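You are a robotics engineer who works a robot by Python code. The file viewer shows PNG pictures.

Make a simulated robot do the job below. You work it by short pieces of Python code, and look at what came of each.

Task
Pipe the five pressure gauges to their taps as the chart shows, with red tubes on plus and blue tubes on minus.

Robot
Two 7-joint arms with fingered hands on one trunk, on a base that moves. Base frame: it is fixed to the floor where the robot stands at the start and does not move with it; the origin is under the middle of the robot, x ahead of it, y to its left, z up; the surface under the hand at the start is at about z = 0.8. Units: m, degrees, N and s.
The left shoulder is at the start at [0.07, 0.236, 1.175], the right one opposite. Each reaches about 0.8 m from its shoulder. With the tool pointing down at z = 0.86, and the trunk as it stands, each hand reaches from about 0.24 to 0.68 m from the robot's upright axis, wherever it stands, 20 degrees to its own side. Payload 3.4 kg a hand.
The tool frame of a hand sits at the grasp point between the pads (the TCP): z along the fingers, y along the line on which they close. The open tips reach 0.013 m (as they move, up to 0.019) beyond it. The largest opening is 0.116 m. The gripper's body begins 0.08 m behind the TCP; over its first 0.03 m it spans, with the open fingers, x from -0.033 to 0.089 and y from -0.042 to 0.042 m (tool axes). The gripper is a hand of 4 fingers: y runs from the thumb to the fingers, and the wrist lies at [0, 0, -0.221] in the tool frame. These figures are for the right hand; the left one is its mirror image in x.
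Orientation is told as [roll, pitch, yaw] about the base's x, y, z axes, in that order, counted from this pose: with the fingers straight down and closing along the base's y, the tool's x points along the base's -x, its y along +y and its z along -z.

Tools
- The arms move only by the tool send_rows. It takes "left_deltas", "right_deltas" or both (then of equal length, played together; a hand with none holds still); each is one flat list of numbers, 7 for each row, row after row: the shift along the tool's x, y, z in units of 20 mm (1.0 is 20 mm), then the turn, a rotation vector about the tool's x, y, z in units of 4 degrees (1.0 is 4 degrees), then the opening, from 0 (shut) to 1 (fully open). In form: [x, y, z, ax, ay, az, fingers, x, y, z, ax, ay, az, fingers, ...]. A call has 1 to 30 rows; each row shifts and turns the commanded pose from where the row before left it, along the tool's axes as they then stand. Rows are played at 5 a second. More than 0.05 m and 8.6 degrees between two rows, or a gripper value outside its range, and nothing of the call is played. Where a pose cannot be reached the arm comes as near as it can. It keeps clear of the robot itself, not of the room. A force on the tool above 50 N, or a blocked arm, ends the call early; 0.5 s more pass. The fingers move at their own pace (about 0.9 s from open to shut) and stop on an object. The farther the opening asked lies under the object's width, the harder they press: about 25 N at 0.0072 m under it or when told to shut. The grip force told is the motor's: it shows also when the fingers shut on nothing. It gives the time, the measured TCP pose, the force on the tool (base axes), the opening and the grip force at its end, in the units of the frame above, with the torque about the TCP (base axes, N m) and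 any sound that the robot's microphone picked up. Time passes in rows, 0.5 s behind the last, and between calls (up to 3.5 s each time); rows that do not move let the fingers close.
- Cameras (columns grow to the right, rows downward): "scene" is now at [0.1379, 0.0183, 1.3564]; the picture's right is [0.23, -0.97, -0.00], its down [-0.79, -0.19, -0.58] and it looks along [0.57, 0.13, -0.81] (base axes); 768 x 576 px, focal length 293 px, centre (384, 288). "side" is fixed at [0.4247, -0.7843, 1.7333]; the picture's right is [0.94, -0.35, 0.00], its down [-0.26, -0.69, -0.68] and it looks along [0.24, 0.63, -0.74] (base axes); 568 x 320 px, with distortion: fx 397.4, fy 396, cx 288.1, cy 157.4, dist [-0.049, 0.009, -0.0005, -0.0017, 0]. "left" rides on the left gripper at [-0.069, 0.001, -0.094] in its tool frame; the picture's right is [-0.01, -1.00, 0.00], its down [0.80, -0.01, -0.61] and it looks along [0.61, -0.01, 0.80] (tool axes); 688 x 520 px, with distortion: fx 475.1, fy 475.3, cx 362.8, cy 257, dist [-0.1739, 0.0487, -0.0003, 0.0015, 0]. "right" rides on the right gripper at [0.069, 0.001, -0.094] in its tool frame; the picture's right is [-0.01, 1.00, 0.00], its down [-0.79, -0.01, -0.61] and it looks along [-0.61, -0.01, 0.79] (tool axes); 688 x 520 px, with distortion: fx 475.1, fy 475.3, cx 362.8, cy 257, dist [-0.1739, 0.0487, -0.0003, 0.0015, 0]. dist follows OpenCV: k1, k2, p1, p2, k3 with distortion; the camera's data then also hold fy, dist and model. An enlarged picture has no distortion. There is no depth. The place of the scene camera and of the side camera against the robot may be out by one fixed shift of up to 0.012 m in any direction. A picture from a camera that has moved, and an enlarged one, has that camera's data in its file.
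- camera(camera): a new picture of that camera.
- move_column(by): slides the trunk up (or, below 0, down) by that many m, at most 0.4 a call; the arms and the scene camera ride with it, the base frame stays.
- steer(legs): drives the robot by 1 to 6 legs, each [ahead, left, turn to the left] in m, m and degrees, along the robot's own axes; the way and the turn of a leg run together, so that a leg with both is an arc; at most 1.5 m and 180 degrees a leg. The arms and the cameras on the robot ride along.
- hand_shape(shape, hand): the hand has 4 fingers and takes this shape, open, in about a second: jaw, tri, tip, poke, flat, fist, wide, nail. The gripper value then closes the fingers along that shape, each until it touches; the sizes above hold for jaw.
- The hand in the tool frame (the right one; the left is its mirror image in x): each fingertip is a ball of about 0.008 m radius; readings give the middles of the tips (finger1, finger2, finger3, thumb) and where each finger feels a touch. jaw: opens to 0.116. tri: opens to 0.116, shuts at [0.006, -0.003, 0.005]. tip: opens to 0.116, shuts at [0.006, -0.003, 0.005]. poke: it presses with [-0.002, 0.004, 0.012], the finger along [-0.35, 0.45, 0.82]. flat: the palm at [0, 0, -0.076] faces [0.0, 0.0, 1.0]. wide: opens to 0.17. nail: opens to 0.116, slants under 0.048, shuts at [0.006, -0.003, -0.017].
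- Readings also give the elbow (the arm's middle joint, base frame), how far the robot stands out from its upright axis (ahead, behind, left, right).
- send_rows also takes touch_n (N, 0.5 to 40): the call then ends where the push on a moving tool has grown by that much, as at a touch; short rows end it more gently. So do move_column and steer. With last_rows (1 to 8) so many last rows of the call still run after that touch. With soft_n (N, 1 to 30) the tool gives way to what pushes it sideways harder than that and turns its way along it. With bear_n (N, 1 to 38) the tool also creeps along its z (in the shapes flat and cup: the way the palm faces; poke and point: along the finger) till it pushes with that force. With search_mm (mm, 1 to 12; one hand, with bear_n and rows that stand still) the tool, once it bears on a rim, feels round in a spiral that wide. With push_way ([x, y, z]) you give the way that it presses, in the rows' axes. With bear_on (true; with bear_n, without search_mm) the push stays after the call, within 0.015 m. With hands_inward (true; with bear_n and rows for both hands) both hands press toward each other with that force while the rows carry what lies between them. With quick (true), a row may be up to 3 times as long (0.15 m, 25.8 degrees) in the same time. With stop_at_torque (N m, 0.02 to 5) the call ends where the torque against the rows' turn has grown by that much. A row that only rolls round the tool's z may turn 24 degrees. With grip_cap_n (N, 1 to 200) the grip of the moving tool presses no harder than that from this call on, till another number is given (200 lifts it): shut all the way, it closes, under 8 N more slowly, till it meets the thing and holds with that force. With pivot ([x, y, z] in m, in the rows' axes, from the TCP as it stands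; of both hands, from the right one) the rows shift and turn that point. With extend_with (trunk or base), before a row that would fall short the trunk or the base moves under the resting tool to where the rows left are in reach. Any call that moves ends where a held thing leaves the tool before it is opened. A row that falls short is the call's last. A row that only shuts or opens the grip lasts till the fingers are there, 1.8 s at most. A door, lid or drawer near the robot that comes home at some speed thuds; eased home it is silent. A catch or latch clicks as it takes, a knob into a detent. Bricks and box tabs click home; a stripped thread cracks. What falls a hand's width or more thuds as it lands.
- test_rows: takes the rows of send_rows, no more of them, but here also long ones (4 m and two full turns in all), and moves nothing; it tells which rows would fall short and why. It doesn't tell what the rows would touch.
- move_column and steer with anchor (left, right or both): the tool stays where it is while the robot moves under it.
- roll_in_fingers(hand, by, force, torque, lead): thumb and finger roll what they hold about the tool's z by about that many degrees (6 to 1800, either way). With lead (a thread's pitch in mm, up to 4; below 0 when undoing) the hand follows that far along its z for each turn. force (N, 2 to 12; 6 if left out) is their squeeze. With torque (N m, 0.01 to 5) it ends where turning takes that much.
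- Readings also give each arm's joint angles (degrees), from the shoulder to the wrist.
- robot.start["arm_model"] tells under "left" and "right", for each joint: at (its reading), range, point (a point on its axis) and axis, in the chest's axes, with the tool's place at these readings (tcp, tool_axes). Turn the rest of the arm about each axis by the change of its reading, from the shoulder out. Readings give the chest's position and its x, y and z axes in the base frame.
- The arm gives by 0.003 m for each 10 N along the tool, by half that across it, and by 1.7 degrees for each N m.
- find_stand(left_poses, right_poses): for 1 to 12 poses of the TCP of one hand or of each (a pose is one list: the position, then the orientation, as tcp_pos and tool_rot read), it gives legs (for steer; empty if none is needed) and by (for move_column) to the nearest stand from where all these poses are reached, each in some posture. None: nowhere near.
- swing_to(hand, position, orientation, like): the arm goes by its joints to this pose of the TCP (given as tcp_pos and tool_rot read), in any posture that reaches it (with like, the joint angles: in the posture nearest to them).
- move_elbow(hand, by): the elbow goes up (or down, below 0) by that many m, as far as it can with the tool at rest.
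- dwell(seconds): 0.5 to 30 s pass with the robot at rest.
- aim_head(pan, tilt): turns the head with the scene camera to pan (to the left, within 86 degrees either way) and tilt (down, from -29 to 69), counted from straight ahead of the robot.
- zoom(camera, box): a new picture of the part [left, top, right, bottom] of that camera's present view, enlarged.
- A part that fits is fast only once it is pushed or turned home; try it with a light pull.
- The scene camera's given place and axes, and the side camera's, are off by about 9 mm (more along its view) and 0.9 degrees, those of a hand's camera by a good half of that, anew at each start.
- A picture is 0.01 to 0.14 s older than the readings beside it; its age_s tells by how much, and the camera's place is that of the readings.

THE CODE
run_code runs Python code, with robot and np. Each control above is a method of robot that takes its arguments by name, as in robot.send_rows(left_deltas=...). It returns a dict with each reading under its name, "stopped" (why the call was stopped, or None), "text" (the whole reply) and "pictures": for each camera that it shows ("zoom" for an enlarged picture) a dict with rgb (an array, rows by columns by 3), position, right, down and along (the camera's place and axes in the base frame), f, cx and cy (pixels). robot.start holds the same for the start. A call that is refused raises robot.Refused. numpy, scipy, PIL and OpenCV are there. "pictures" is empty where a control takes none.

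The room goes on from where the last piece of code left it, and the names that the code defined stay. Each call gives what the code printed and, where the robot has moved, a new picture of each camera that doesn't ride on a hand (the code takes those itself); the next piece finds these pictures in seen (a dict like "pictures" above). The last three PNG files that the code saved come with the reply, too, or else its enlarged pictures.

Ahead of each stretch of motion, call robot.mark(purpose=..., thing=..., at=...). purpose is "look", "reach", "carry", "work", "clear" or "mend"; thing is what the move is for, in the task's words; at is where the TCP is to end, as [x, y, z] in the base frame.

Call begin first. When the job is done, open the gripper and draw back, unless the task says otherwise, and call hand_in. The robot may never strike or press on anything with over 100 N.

Request:
begin()

```text
The code runs in /workdir/runs/start0.
time_s: 0.0
left_tcp_pos: [0.4914, 0.0115, 1.2638]
left_tool_rot: [0.0, 0.1, 0.0]
left_contact_force: [-0.9, -0.9, 1.3]
left_wrist_torque: [-0.02, -0.04, -0.05]
left_grip_width: 0.1158
left_finger_force: 0.0
left_shape: jaw
left_fingertips: [[-0.0188, 0.0662, 0.005], [0.0197, 0.0655, 0.0054], [0.0192, -0.0666, 0.0053], [-0.0191, -0.0658, 0.0057]]
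left_joint angles: [129.0, -4.0, -96.6, 36.5, -57.9, 115.1, -44.5]
left_elbow: [0.2817, 0.1891, 1.3426]
right_tcp_pos: [0.3436, -0.3274, 1.212]
right_tool_rot: [0.1, 0.1, 0.0]
right_contact_force: [-0.3, 0.3, 0.1]
right_wrist_torque: [-0.03, 0.04, 0.0]
right_grip_width: 0.1159
right_finger_force: 0.1
right_shape: jaw
right_fingertips: [[0.0189, 0.066, 0.005], [-0.0189, 0.0664, 0.0051], [-0.0186, -0.066, 0.0049], [0.019, -0.0658, 0.0051]]
right_joint angles: [11.6, 136.3, 13.0, 108.0, -38.2, 96.3, 111.7]
right_elbow: [0.0531, -0.4188, 1.3811]
trunk travel left (down, up): [-0.682, 0.258]
robot x, y, heading: [-0.0013, 0.0009, 0.1]
stands out: [0.586, 0.263, 0.291, 0.497]
chest position: [0.0027, -0.0014, 1.1747]
chest axes: [[1.0, 0.0, -0.0022], [0.0, 1.0, 0.0013], [0.0022, -0.0013, 1.0]]
head pan, tilt: [13.2, 54.4]
at 0 s; pictures: scene, side
```

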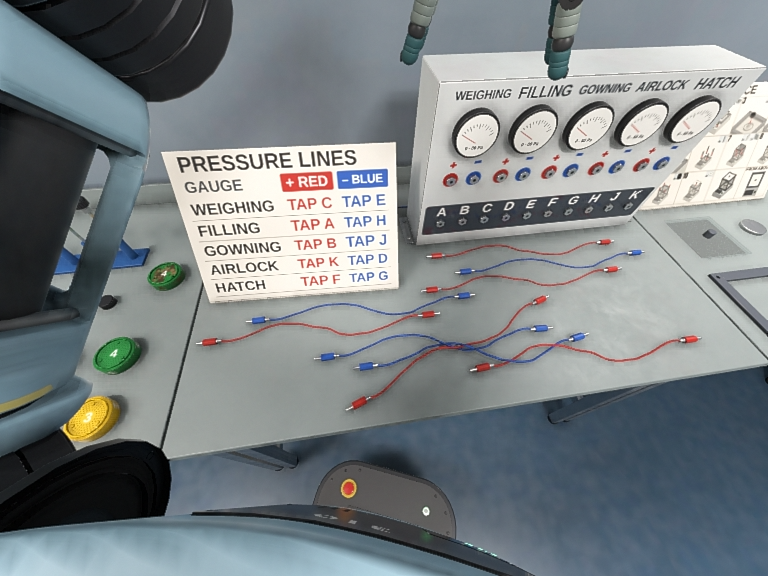

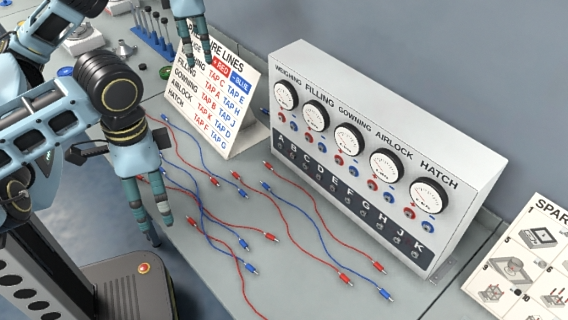

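```python
import numpy as np, cv2, json
from PIL import Image
print(robot.start.keys())
print({k:(v if k!='rgb' else v.shape) for k,v in robot.start['pictures']['scene'].items()})
print({k:(v if k!='rgb' else v.shape) for k,v in robot.start['pictures']['side'].items()})
print(robot.start['arm_model'])
z1=robot.zoom(camera='scene',box=[150,130,410,325])
z2=robot.zoom(camera='scene',box=[400,40,768,316])
z3=robot.zoom(camera='scene',box=[410,140,550,245])
print({k:(v if k!='rgb' else v.shape) for k,v in z3['pictures']['zoom'].items()})
```

```text
dict_keys(['stopped', 'text', 'time_s', 'left_tcp_pos', 'left_tool_rot', 'left_contact_force', 'left_wrist_torque', 'left_grip_width', 'left_finger_force', 'left_shape', 'left_fingertips', 'left_joint angles', 'left_elbow', 'right_tcp_pos', 'right_tool_rot', 'right_contact_force', 'right_wrist_torque', 'right_grip_width', 'right_finger_force', 'right_shape', 'right_fingertips', 'right_joint angles', 'right_elbow', 'trunk travel left (down, up)', 'robot x, y, heading', 'stands out', 'chest position', 'chest axes', 'head pan, tilt', 'pictures', 'arm_model'])
{'position': array([0.1379, 0.0183, 1.3564]), 'right': array([ 0.2286, -0.9735, -0.0017]), 'down': array([-0.7926, -0.1851, -0.581 ]), 'along': array([ 0.5653,  0.1342, -0.8139]), 'f': 293.1, 'cx': 384.0, 'cy': 288.0, 'age_s': 0.093, 'rgb': (576, 768, 3)}
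{'position': array([ 0.4247, -0.7843,  1.7333]), 'right': array([ 0.9371, -0.349 ,  0.    ]), 'down': array([-0.2567, -0.6893, -0.6775]), 'along': array([ 0.2364,  0.6349, -0.7356]), 'f': 397.4, 'cx': 288.1, 'cy': 157.4, 'fy': 396.0, 'dist': array([-0.049 ,  0.009 , -0.0005, -0.0017,  0.    ]), 'model': 'radial', 'age_s': 0.085, 'rgb': (320, 568, 3)}
{'left': {'at': [129.02, -3.96, -96.62, 36.49, -57.93, 115.1, -44.52], 'range': [[-66.0, 170.0], [-23.0, 147.0], [-147.0, 147.0], [2.0, 144.0], [-164.0, 164.0], [-115.0, 115.0], [-172.0, 172.0]], 'point': [[0.0674, 0.1707, 0.0], [0.0674, 0.2376, -0.0001], [0.1309, 0.232, 0.0516], [0.2796, 0.1905, 0.1685], [0.3539, 0.1496, 0.2238], [0.4846, 0.0167, 0.3122], [0.4848, 0.0165, 0.2572]], 'axis': [[0.0, -1.0, 0.0013], [-0.6313, 0.001, 0.7755], [-0.7737, 0.0682, -0.6299], [0.6333, 0.114, -0.7655], [-0.6336, 0.6443, -0.4283], [0.7128, 0.7014, 0.0005], [-0.0035, 0.0029, 1.0]], 'slides': [False, False, False, False, False, False, False], 'tcp': [0.4854, 0.016, 0.0908], 'tool_axes': [[-1.0, -0.0003, -0.0035], [-0.0002, 1.0, -0.0029], [0.0035, -0.0029, -1.0]]}, 'right': {'at': [11.59, 136.3, 12.97, 108.02, -38.23, 96.34, 111.71], 'range': [[-66.0, 170.0], [-23.0, 147.0], [-147.0, 147.0], [2.0, 144.0], [-164.0, 164.0], [-115.0, 115.0], [-172.0, 172.0]], 'point': [[0.0674, -0.1677, 0.0004], [0.0674, -0.2346, 0.0005], [0.0554, -0.2912, 0.0587], [0.0537, -0.4186, 0.2044], [0.1475, -0.4003, 0.2378], [0.338, -0.3243, 0.2612], [0.3382, -0.3244, 0.2062]], 'axis': [[0.0, -1.0, 0.0013], [-0.9792, -0.0003, -0.2031], [-0.1468, -0.6899, 0.7088], [-0.3564, 0.7054, 0.6127], [0.9229, 0.3681, 0.1131], [-0.3702, 0.9289, -0.0027], [0.0035, -0.0015, -1.0]], 'slides': [False, False, False, False, False, False, False], 'tcp': [0.3388, -0.3246, 0.0397], 'tool_axes':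 [[-1.0, -0.0004, -0.0035], [-0.0004, 1.0, -0.0015], [0.0035, -0.0015, -1.0]]}}
{'position': array([0.1379, 0.0183, 1.3564]), 'right': array([ 0.2286, -0.9735, -0.0017]), 'down': array([-0.7926, -0.1851, -0.581 ]), 'along': array([ 0.5653,  0.1342, -0.8139]), 'f': 1607.8, 'cx': -142.6, 'cy': 811.9, 'age_s': 0.093, 'rgb': (576, 768, 3)}
at 0 s; pictures: 002_zoom.png, 003_zoom.png, 004_zoom.png
```

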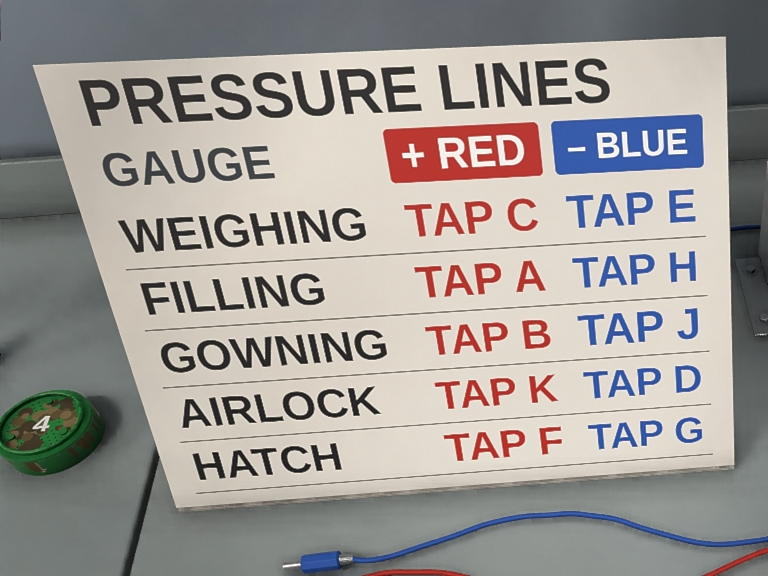

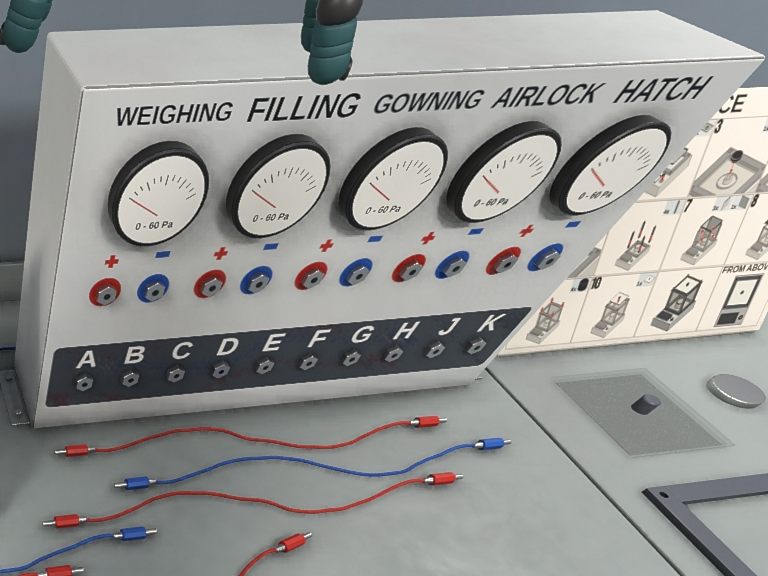

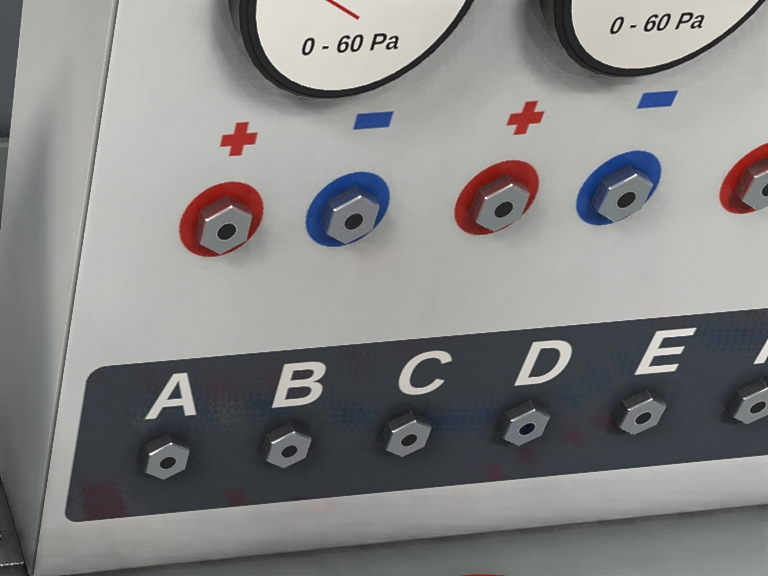

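```python
z1=robot.zoom(camera='scene',box=[180,270,440,430])
z2=robot.zoom(camera='scene',box=[400,225,720,400])
z3=robot.zoom(camera='scene',box=[400,270,480,330])
```

```text
at 0 s; pictures: 005_zoom.png, 006_zoom.png, 007_zoom.png
```

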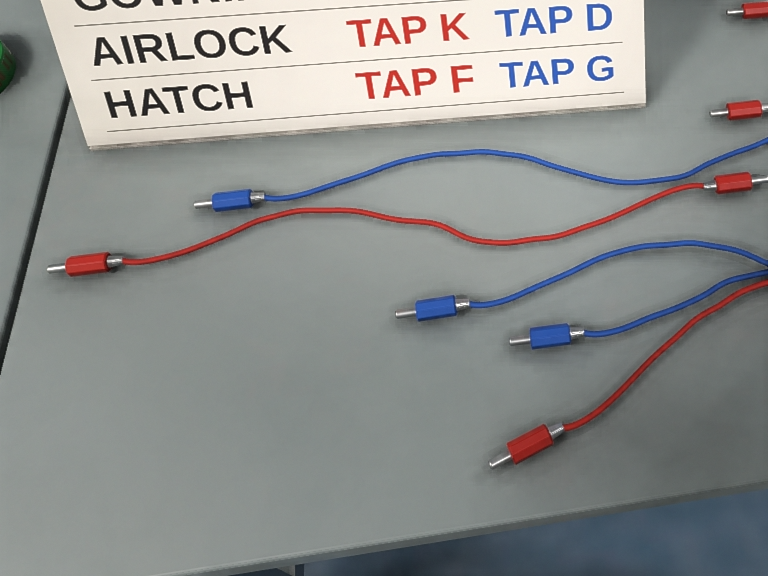

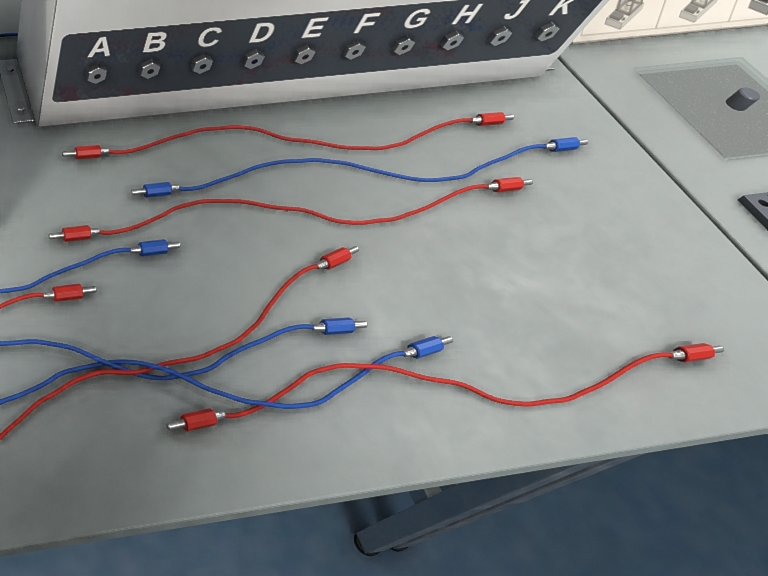

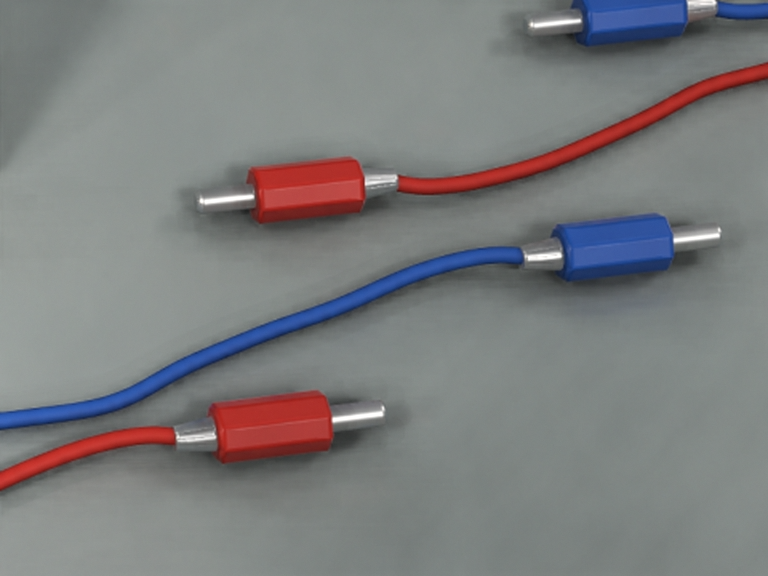

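```python
z1=robot.zoom(camera='side',box=[240,30,520,300])
z2=robot.zoom(camera='side',box=[130,100,410,320])
z3=robot.zoom(camera='side',box=[330,190,460,310])
```

```text
at 0 s; pictures: 008_zoom.png, 009_zoom.png, 010_zoom.png
```

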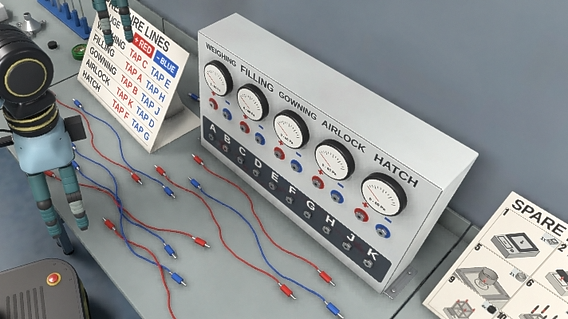

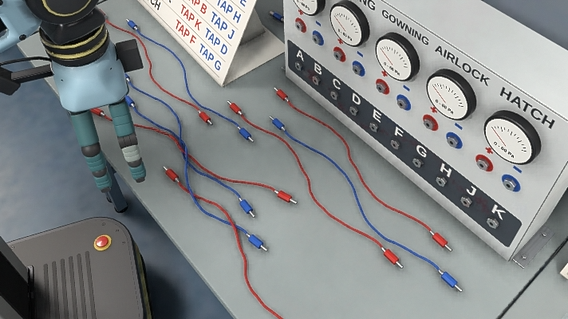

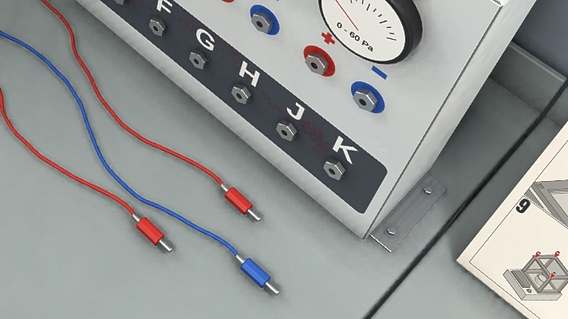

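```python
from scipy.spatial.transform import Rotation as Rot
def ray(p,u,v):
    f=p['f']; fy=p.get('fy',f)
    if 'dist' in p and p['dist'] is not None:
        K=np.array([[f,0,p['cx']],[0,fy,p['cy']],[0,0,1]])
        x,y=cv2.undistortPointsIter(np.array([[[u,v]]],float),K,np.array(p['dist'],float),None,None,(3,50,1e-9))[0,0]
    else:
        x=(u-p['cx'])/f; y=(v-p['cy'])/fy
    d=np.array(p['right'])*x+np.array(p['down'])*y+np.array(p['along'])
    return np.array(p['position'],float),d/np.linalg.norm(d)
def proj(p,X):
    X=np.asarray(X,float)-p['position']
    x=X@p['right']/(X@p['along']); y=X@p['down']/(X@p['along'])
    if 'dist' in p and p['dist'] is not None:
        k1,k2,p1,p2,k3=p['dist']; r2=x*x+y*y; g=1+k1*r2+k2*r2*r2+k3*r2**3
        x,y=x*g+2*p1*x*y+p2*(r2+2*x*x), y*g+p1*(r2+2*y*y)+2*p2*x*y
    return np.array([p['cx']+p['f']*x,p['cy']+p.get('fy',p['f'])*y]).T
def tri(rays):
    A=np.zeros((3,3));b=np.zeros(3)
    for o,d in rays:
        M=np.eye(3)-np.outer(d,d);A+=M;b+=M@o
    X=np.linalg.solve(A,b)
    return X,[round(float(np.linalg.norm((np.eye(3)-np.outer(d,d))@(X-o))),4) for o,d in rays]
def onz(p,u,v,z):
    o,d=ray(p,u,v); return o+d*(z-o[2])/d[2]
def Z(cam,box):
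    return robot.zoom(camera=cam,box=[float(b) for b in box])['pictures']['zoom']
def save(p,name,scale=1):
    im=Image.fromarray(np.asarray(p['rgb'] if isinstance(p,dict) else p).astype(np.uint8))
    if scale!=1: im=im.resize((int(im.width*scale),int(im.height*scale)),Image.LANCZOS)
    im.save(name)
sA=Z('scene',[420,130,560,235]); sB=Z('scene',[545,130,685,235])
dA=Z('side',[265,100,365,200]); dB=Z('side',[345,165,445,265])
save(sA,'a.png');save(sB,'b.png')
save(np.vstack([dA['rgb'],dB['rgb']]),'c.png',2)
print(dA['rgb'].shape)
```

```text
(319, 568, 3)
at 0 s; pictures: a.png, b.png, c.png
```

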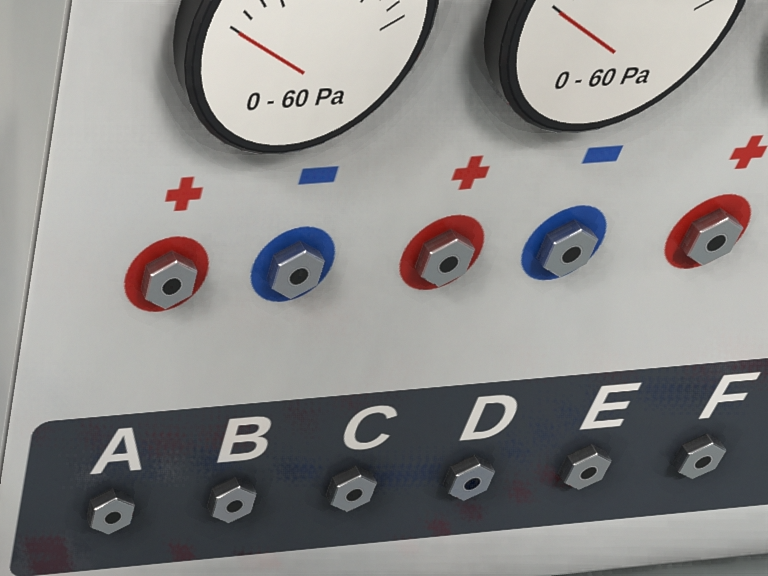

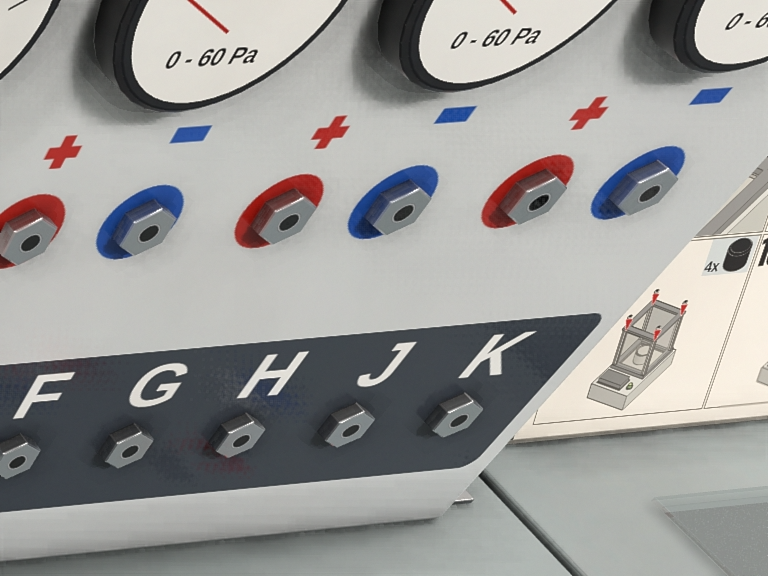

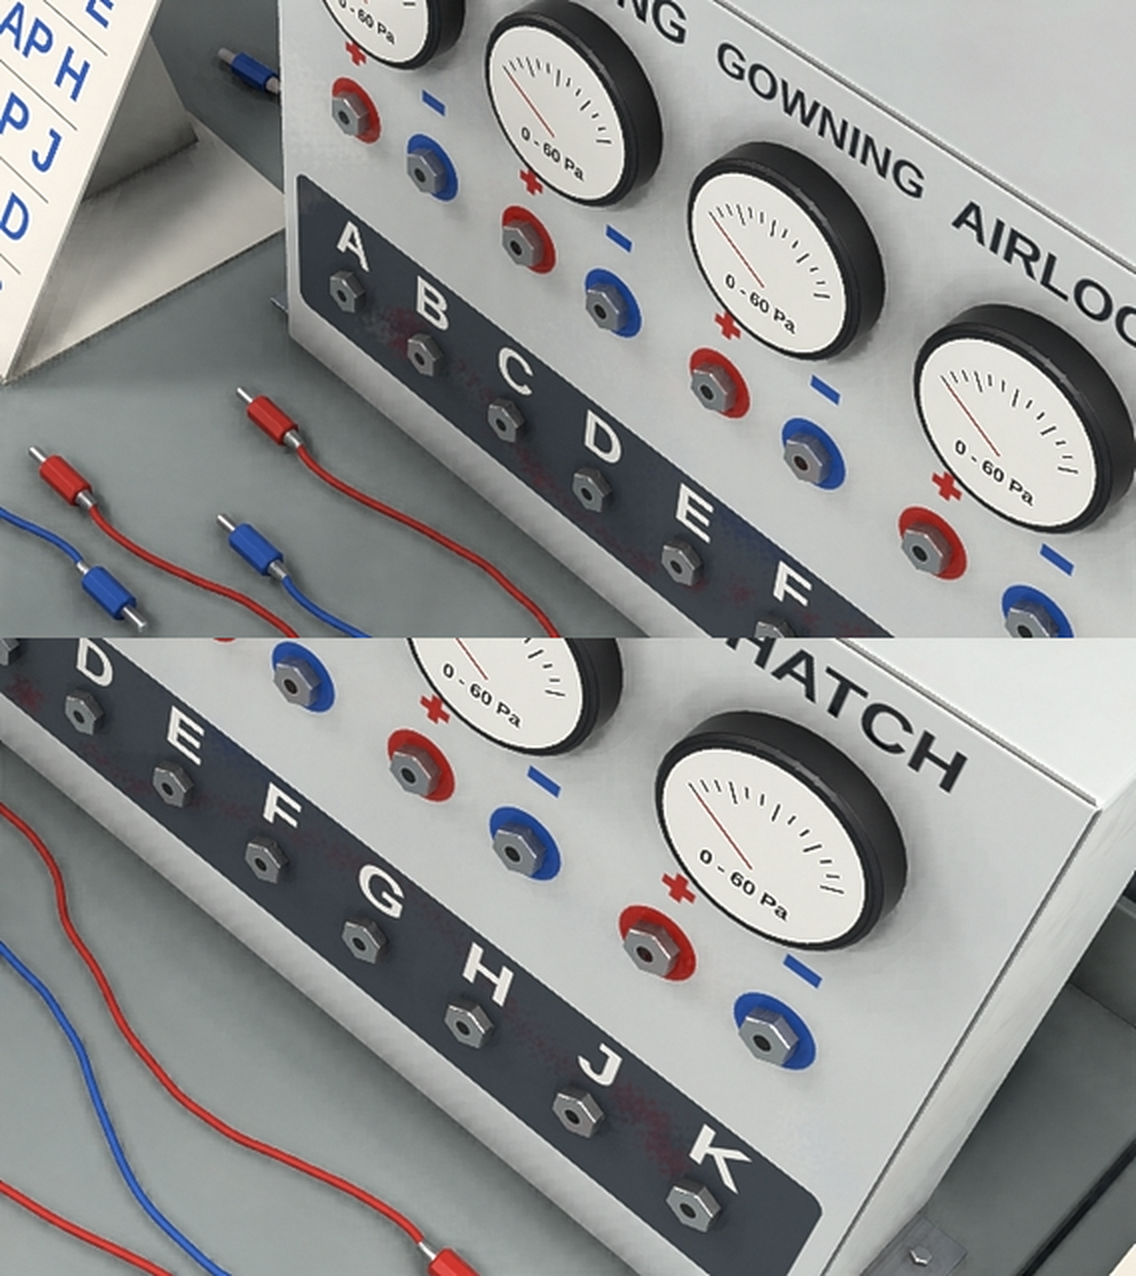

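```python
S={'W+':(sA,171,287),'W-':(sA,298.5,276),'F+':(sA,448,264),'F-':(sA,570.5,254.5),'G+':(sA,715.5,243),
'A':(sA,112.5,518),'B':(sA,234,506),'C':(sA,354,494.5),'D':(sA,472,483.5),'E':(sA,588.5,472.5),'F':(sA,703,461),
'G-':(sB,149,233),'A+':(sB,289.5,222),'A-':(sB,403,213),'H+':(sB,539.5,202),'H-':(sB,650,193),
'G':(sB,130.5,450),'H':(sB,240.5,440),'J':(sB,350.5,429),'K':(sB,458.5,419)}
D={'W+':(dA,346,116),'W-':(dA,423,174),'F+':(dA,516,246),'F-':(dA,601,311),'G+':(dA,708,392),'G-':(dA,801,463),'A+':(dA,918,553),
'A':(dA,343,293),'B':(dA,420,356),'C':(dA,502,423),'D':(dA,588,492),'E':(dA,677,565),
'A-':(dB,512,853-638),'H+':(dB,646,954-638),'H-':(dB,762,1042-638),'F':(dB,262,862-638),'G':(dB,360,942-638),'H':(dB,463,1026-638),'J':(dB,573,1115-638),'K':(dB,687,1211-638)}
P0={}
for k in S:
    p,u,v=S[k]; q,a,b=D[k]
    P0[k],e=tri([ray(p,u,v),ray(q,a/2,b/2)])
    print(k,P0[k].round(4),e)
h1=Z('scene',[370,205,450,265]); h2=Z('side',[225,80,305,125]); h3=Z('side',[420,150,568,260])
save(h1,'a.png');save(h2,'b.png',1.5);save(h3,'c.png',1.5)
```

```text
W+ [0.6945 0.006  0.9865] [0.0026, 0.0026]
W- [ 0.7129 -0.041   0.9865] [0.0028, 0.0028]
F+ [ 0.7334 -0.0968  0.987 ] [0.003, 0.003]
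F- [ 0.7519 -0.1434  0.9862] [0.0031, 0.0031]
G+ [ 0.7738 -0.1993  0.9858] [0.0034, 0.0034]
A [0.6924 0.0102 0.8711] [0.0027, 0.0027]
B [ 0.7121 -0.0412  0.8713] [0.0028, 0.0028]
C [ 0.7324 -0.0927  0.8709] [0.0028, 0.0028]
D [ 0.7527 -0.1439  0.8705] [0.0032, 0.0032]
E [ 0.7724 -0.1951  0.8704] [0.0033, 0.0033]
F [ 0.7927 -0.2461  0.8703] [0.0034, 0.0034]
G- [ 0.7916 -0.2458  0.9859] [0.0035, 0.0035]
A+ [ 0.8127 -0.3012  0.9858] [0.0037, 0.0037]
A- [ 0.8316 -0.3473  0.985 ] [0.0041, 0.0041]
H+ [ 0.8539 -0.4034  0.9844] [0.0043, 0.0043]
H- [ 0.872  -0.4493  0.984 ] [0.0045, 0.0045]
G [ 0.8127 -0.2973  0.87  ] [0.0035, 0.0035]
H [ 0.8329 -0.3479  0.8691] [0.0036, 0.0036]
J [ 0.8533 -0.3991  0.8687] [0.0037, 0.0037]
K [ 0.8731 -0.4503  0.8678] [0.0033, 0.0033]
at 0 s; pictures: a.png, b.png, c.png
```

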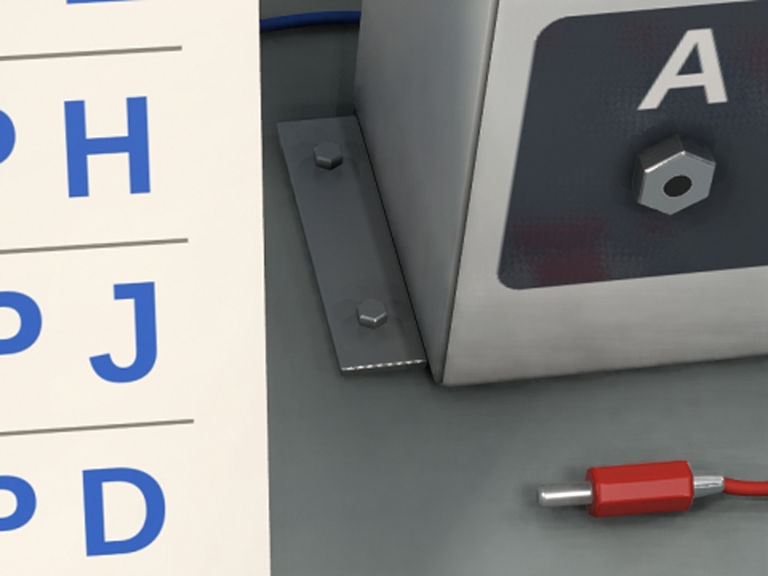

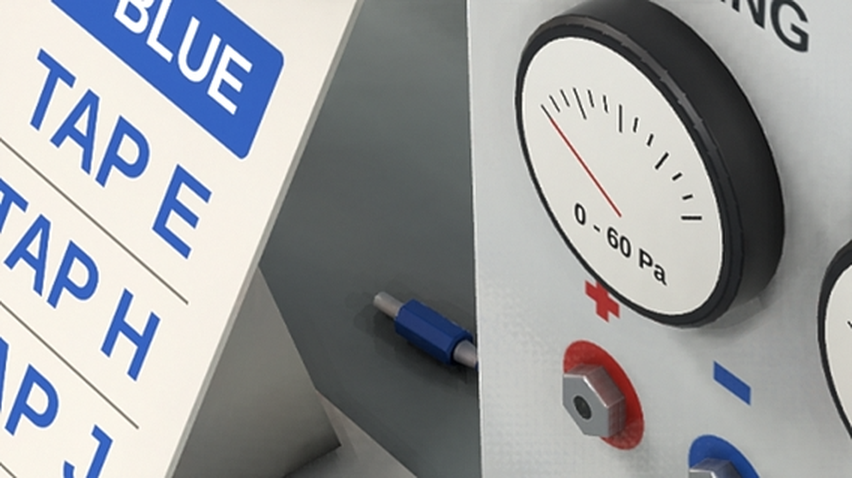

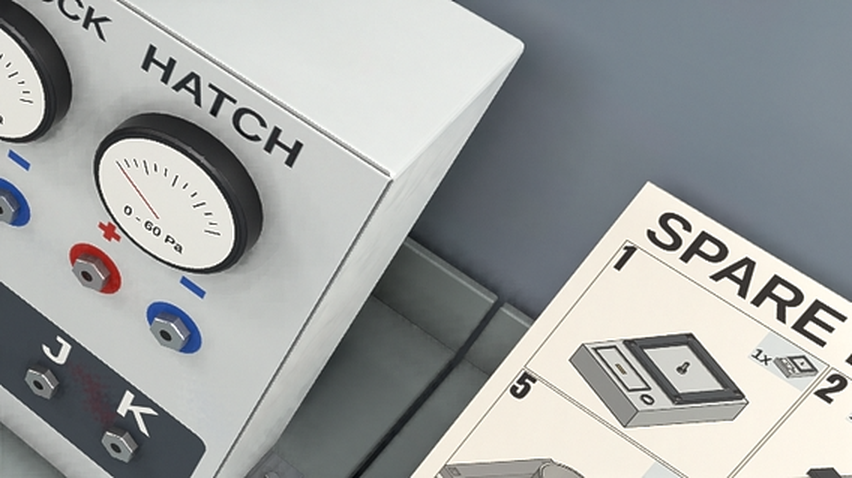

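```python
sc=robot.start['pictures']['scene']; sd=robot.start['pictures']['side']
a1=Z('scene',[410,225,530,315]); a2=Z('scene',[520,215,680,335])
b1=Z('side',[200,150,300,206]); b2=Z('side',[320,250,420,310])
save(a1,'a.png');save(a2,'b.png');save(np.vstack([b1['rgb'],b2['rgb']]),'c.png',1.5)
print(b1['rgb'].shape,b2['rgb'].shape)
```

```text
(319, 568, 3) (319, 568, 3)
at 0 s; pictures: a.png, b.png, c.png
```

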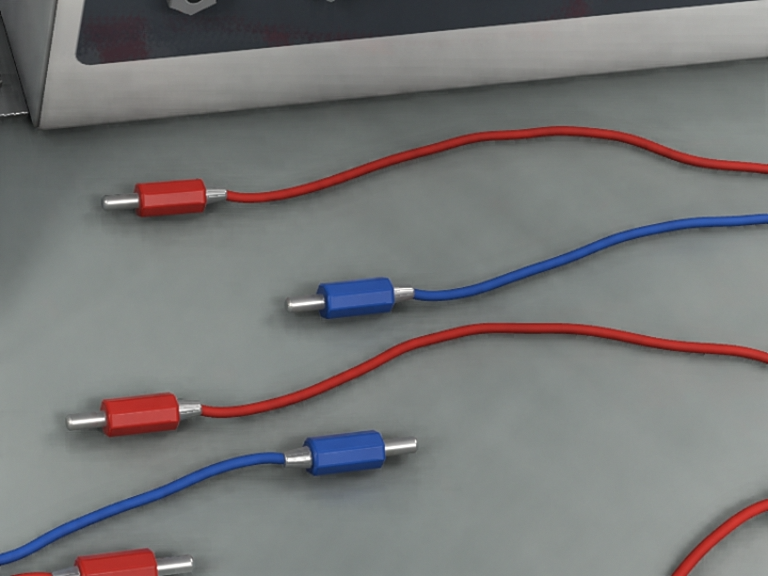

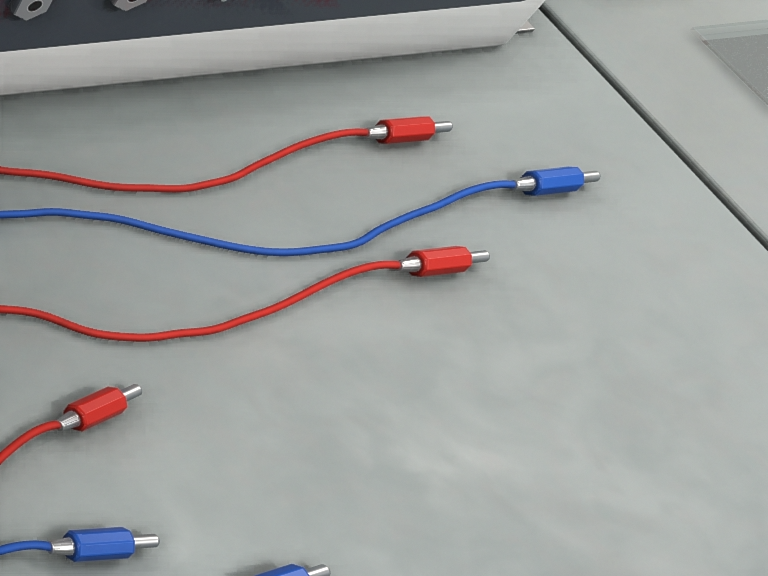

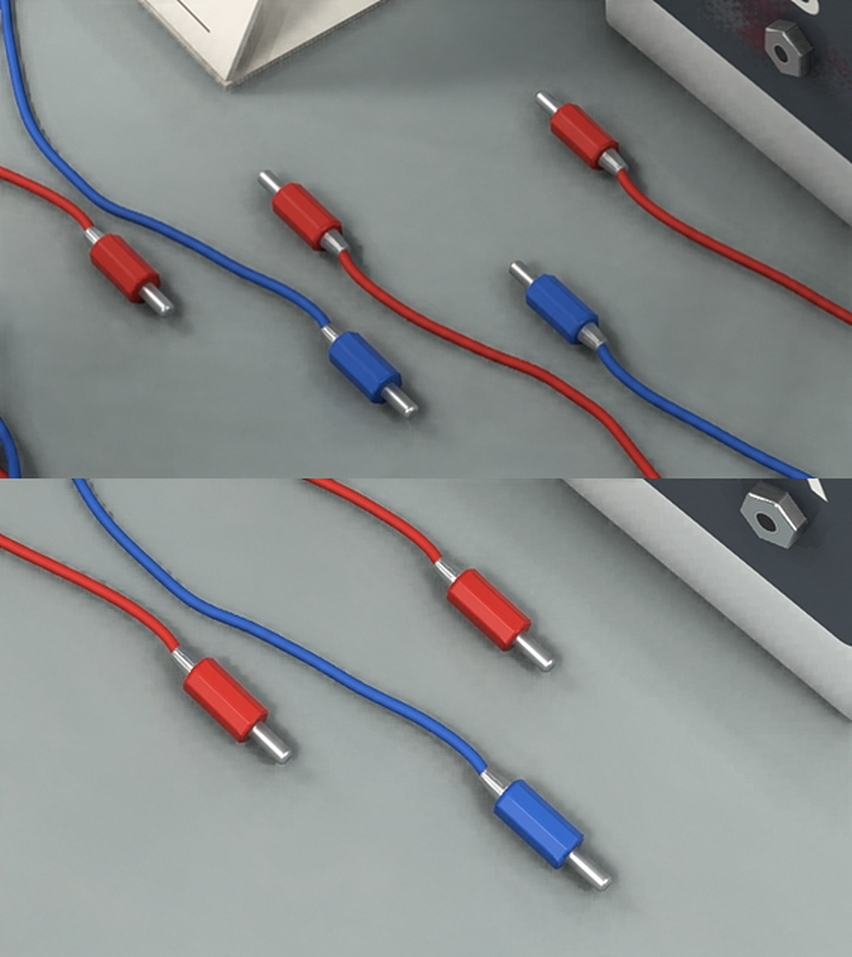

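```python
def T2(p,uv,q,ab,s=1.5,off=0):
    X,e=tri([ray(p,*uv),ray(q,ab[0]/s,(ab[1]-off)/s)]);return X,e
pts={'r1Ltip':T2(a1,(103,203),b1,(540,96)),'r1Lback':T2(a1,(227,195),b1,(621,170)),
'b1Ltip':T2(a1,(287,305),b1,(513,266)),'b1Lback':T2(a1,(413,293),b1,(602,345)),
'r2Ltip':T2(a1,(67,423),b1,(262,175)),'r2Lback':T2(a1,(201,409),b1,(344,251)),
'b2Rtip':T2(a1,(417,445),b1,(412,412)),'b2Rback':T2(a1,(285,459),b1,(325,326)),
'r1Rtip':T2(a2,(452,126),b2,(549,666),off=478.5),'r1Rback':T2(a2,(369,132),b2,(438,562),off=478.5),
'b1Rtip':T2(a2,(599,176),b2,(606,884),off=478.5),'b1Rback':T2(a2,(517,185),b2,(485,771),off=478.5),
'r2Rtip':T2(a2,(489,256),b2,(286,758),off=478.5),'r2Rback':T2(a2,(401,265),b2,(176,651),off=478.5),
'panelBL':T2(a1,(40,128),b1,(607,25))}
for k,(X,e) in pts.items(): print(k,X.round(4),e)
for n in ['r1L','b1L','r2L','b2R','r1R','b1R','r2R']:
    print(n,np.linalg.norm(pts[n+'tip'][0]-pts[n+'back'][0]))
def T3(uv,ab): return tri([ray(sc,*uv),ray(sd,*ab)])
print('panel top FL',T3((438,82),(268,56)),'top BL',T3((423,55),(301,39)),'top FR',T3((767,67),(480,193)),'top BR',T3((716,44),(508,161)))
print('chart TR',T3((396,142),(261,73)),'BR',T3((399,288),(226,160)))
for nm,uv in dict(chartBL=(209,303),chartBR=(399,288),tedgeL=(166,459),tedgeR=(767,366),wall=(398,222),wall2=(150,207),blue=(402,240),seamL=(200,300)).items(): print(nm,onz(sc,*uv,0.80).round(3))
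print('hidden plug', onz(h2,375/1.5,297/1.5,0.808),onz(h2,475/1.5,360/1.5,0.808), onz(h1,262,25,0.803),onz(h1,360,17,0.803))
```

```text
r1Ltip [0.6437 0.0297 0.8016] [0.0019, 0.0019]
r1Lback [ 0.6591 -0.0169  0.8026] [0.0028, 0.0028]
b1Ltip [ 0.6088 -0.0453  0.8021] [0.0024, 0.0024]
b1Lback [ 0.6263 -0.0909  0.8024] [0.0033, 0.0033]
r2Ltip [0.5361 0.0271 0.8022] [0.0025, 0.0025]
r2Lback [ 0.5537 -0.0189  0.8028] [0.0033, 0.0033]
b2Rtip [ 0.5557 -0.0959  0.8028] [0.0035, 0.0035]
b2Rback [ 0.5379 -0.0504  0.8041] [0.0034, 0.0034]
r1Rtip [ 0.8137 -0.444   0.8001] [0.0038, 0.0038]
r1Rback [ 0.7979 -0.3986  0.8004] [0.0036, 0.0036]
b1Rtip [ 0.7936 -0.5132  0.7989] [0.0044, 0.0044]
b1Rback [ 0.7761 -0.4684  0.7997] [0.0046, 0.0046]
r2Rtip [ 0.7191 -0.4423  0.8001] [0.0042, 0.0042]
r2Rback [ 0.702  -0.3972  0.8005] [0.004, 0.004]
panelBL [0.6808 0.0603 0.7974] [0.0007, 0.0007]
r1L 0.0491101888338072
b1L 0.04882864417691339
r2L 0.04924173018385375
b2R 0.048907896808490815
r1R 0.04803470291784258
b1R 0.04814435809702761
r2R 0.048287103237686375
panel top FL (array([0.68348171, 0.05745738, 1.16498355]), [0.0014, 0.0014]) top BL (array([0.79070116, 0.0988223 , 1.16814185]), [0.0007, 0.0007]) top FR (array([ 0.90192802, -0.50023758,  1.16197614]), [0.0039, 0.0039]) top BR (array([ 1.00541712, -0.45576407,  1.16451192]), [0.0027, 0.0027])
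chart TR (array([0.68028812, 0.12359268, 1.06506288]), [0.0022, 0.0022]) BR (array([0.534334  , 0.07709822, 0.80030746]), [0.0021, 0.0021])
chartBL [0.394 0.484 0.8  ]
chartBR [0.532 0.076 0.8  ]
tedgeL [0.105 0.381 0.8  ]
tedgeR [ 0.512 -0.662  0.8  ]
wall [0.753 0.124 0.8  ]
wall2 [0.652 0.84  0.8  ]
blue [0.687 0.099 0.8  ]
seamL [0.397 0.509 0.8  ]
hidden plug [0.71278718 0.2757498  0.808     ] [0.73424343 0.23326267 0.808     ] [0.80837335 0.13735366 0.803     ] [0.81866632 0.10935454 0.803     ]
at 0 s; pictures: none, as the robot has not moved
```

```python
import time, os
print(os.cpu_count())
L0=robot.camera(camera='left')['pictures']['left']; R0=robot.camera(camera='right')['pictures']['right']
print({k:v for k,v in L0.items() if k!='rgb'}); print({k:v for k,v in R0.items() if k!='rgb'})
save(L0,'a.png');save(R0,'b.png')
save(Z('side',[110,90,200,260]),'c.png',1.5)
```

```text
2
{'position': array([0.5609, 0.0136, 1.3571]), 'right': array([ 1.e-02, -1.e+00,  6.e-04]), 'down': array([-0.7934, -0.0077,  0.6086]), 'along': array([-0.6085, -0.0065, -0.7934]), 'f': 475.1, 'cx': 362.8, 'cy': 257.0, 'fy': 475.3, 'dist': array([-0.1739,  0.0487, -0.0003,  0.0015,  0.    ]), 'model': 'radial', 'age_s': 0.087}
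{'position': array([ 0.2748, -0.3286,  1.3064]), 'right': array([1.03e-02, 1.00e+00, 8.00e-04]), 'down': array([ 0.7954, -0.0086,  0.606 ]), 'along': array([ 0.606 , -0.0057, -0.7954]), 'f': 475.1, 'cx': 362.8, 'cy': 257.0, 'fy': 475.3, 'dist': array([-0.1739,  0.0487, -0.0003,  0.0015,  0.    ]), 'model': 'radial', 'age_s': 0.084}
at 0 s; pictures: a.png, b.png, c.png
```

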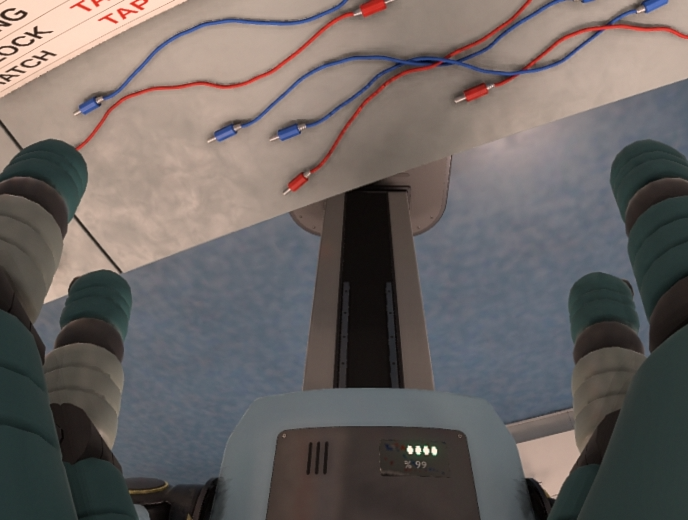

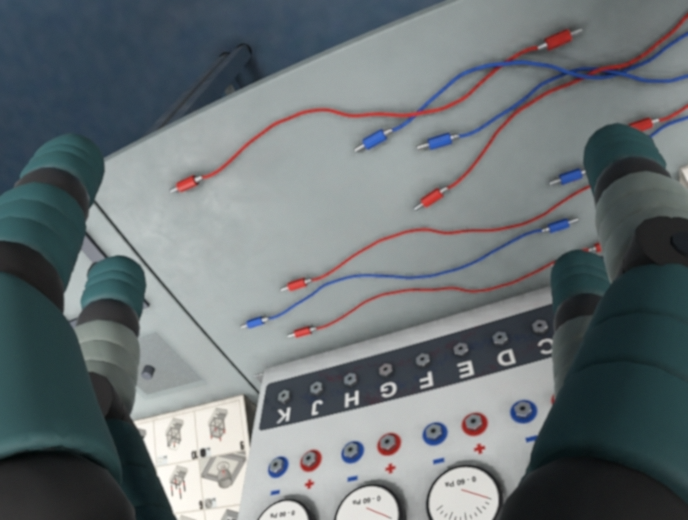

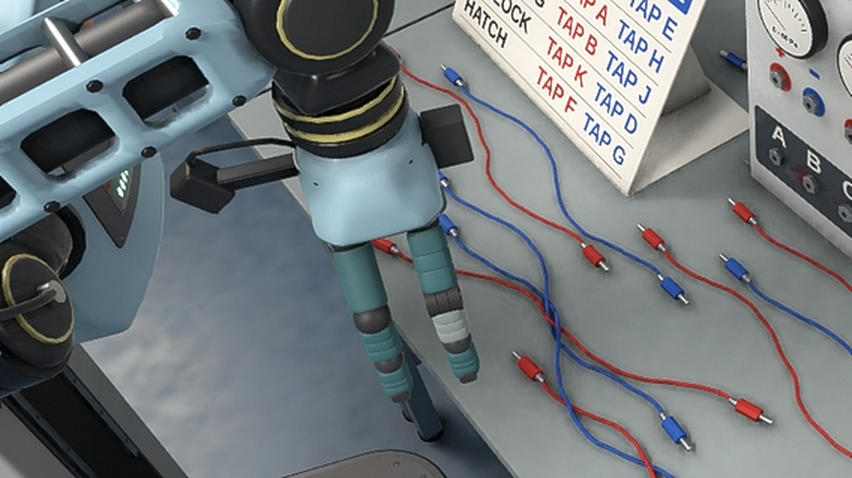

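```python
robot.mark(purpose='reach',thing='tube plug',at=[0.3436,-0.3274,1.212])
r=robot.hand_shape(shape='tip',hand='right')
print(r['text'])
save(Z('side',[100,110,200,240]),'a.png',1.5)
R1=robot.camera(camera='right')['pictures']['right'];save(R1,'b.png')
save(robot.zoom(camera='left',box=[180,90,330,205])['pictures']['zoom'],'c.png')
```

```text
time_s: 0.9
left_tcp_pos: [0.4916, 0.0118, 1.2634]
left_tool_rot: [0.0, 0.1, 0.0]
left_contact_force: [-0.1, -0.4, 0.8]
left_wrist_torque: [0.0, 0.01, -0.01]
left_grip_width: 0.1158
left_finger_force: 0.1
left_shape: jaw
left_fingertips: [[-0.0188, 0.0662, 0.005], [0.0197, 0.0655, 0.0054], [0.0192, -0.0666, 0.0053], [-0.0191, -0.0658, 0.0057]]
left_joint angles: [129.0, -4.0, -96.7, 36.3, -58.0, 115.2, -44.6]
left_elbow: [0.2829, 0.1891, 1.3443]
right_tcp_pos: [0.3437, -0.3278, 1.2122]
right_tool_rot: [0.1, 0.1, 0.0]
right_contact_force: [0.5, 0.1, -0.6]
right_wrist_torque: [0.0, 0.0, 0.0]
right_grip_width: 0.1159
right_finger_force: 0.0
right_shape: tip
right_fingertips: [[0.0189, 0.066, 0.005], [-0.0189, 0.0664, 0.0051], [-0.0186, -0.066, 0.0049], [0.019, -0.0658, 0.0051]]
right_joint angles: [11.5, 136.3, 12.9, 107.9, -38.2, 96.4, 111.6]
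right_elbow: [0.0531, -0.4188, 1.3811]
trunk travel left (down, up): [-0.682, 0.258]
robot x, y, heading: [-0.0013, 0.0009, 0.1]
stands out: [0.587, 0.263, 0.291, 0.497]
chest position: [0.0027, -0.0014, 1.1747]
chest axes: [[1.0, 0.0, -0.0022], [0.0, 1.0, 0.0012], [0.0022, -0.0012, 1.0]]
head pan, tilt: [13.2, 54.4]
at 1 s; pictures: scene, side, a.png, b.png, c.png
```

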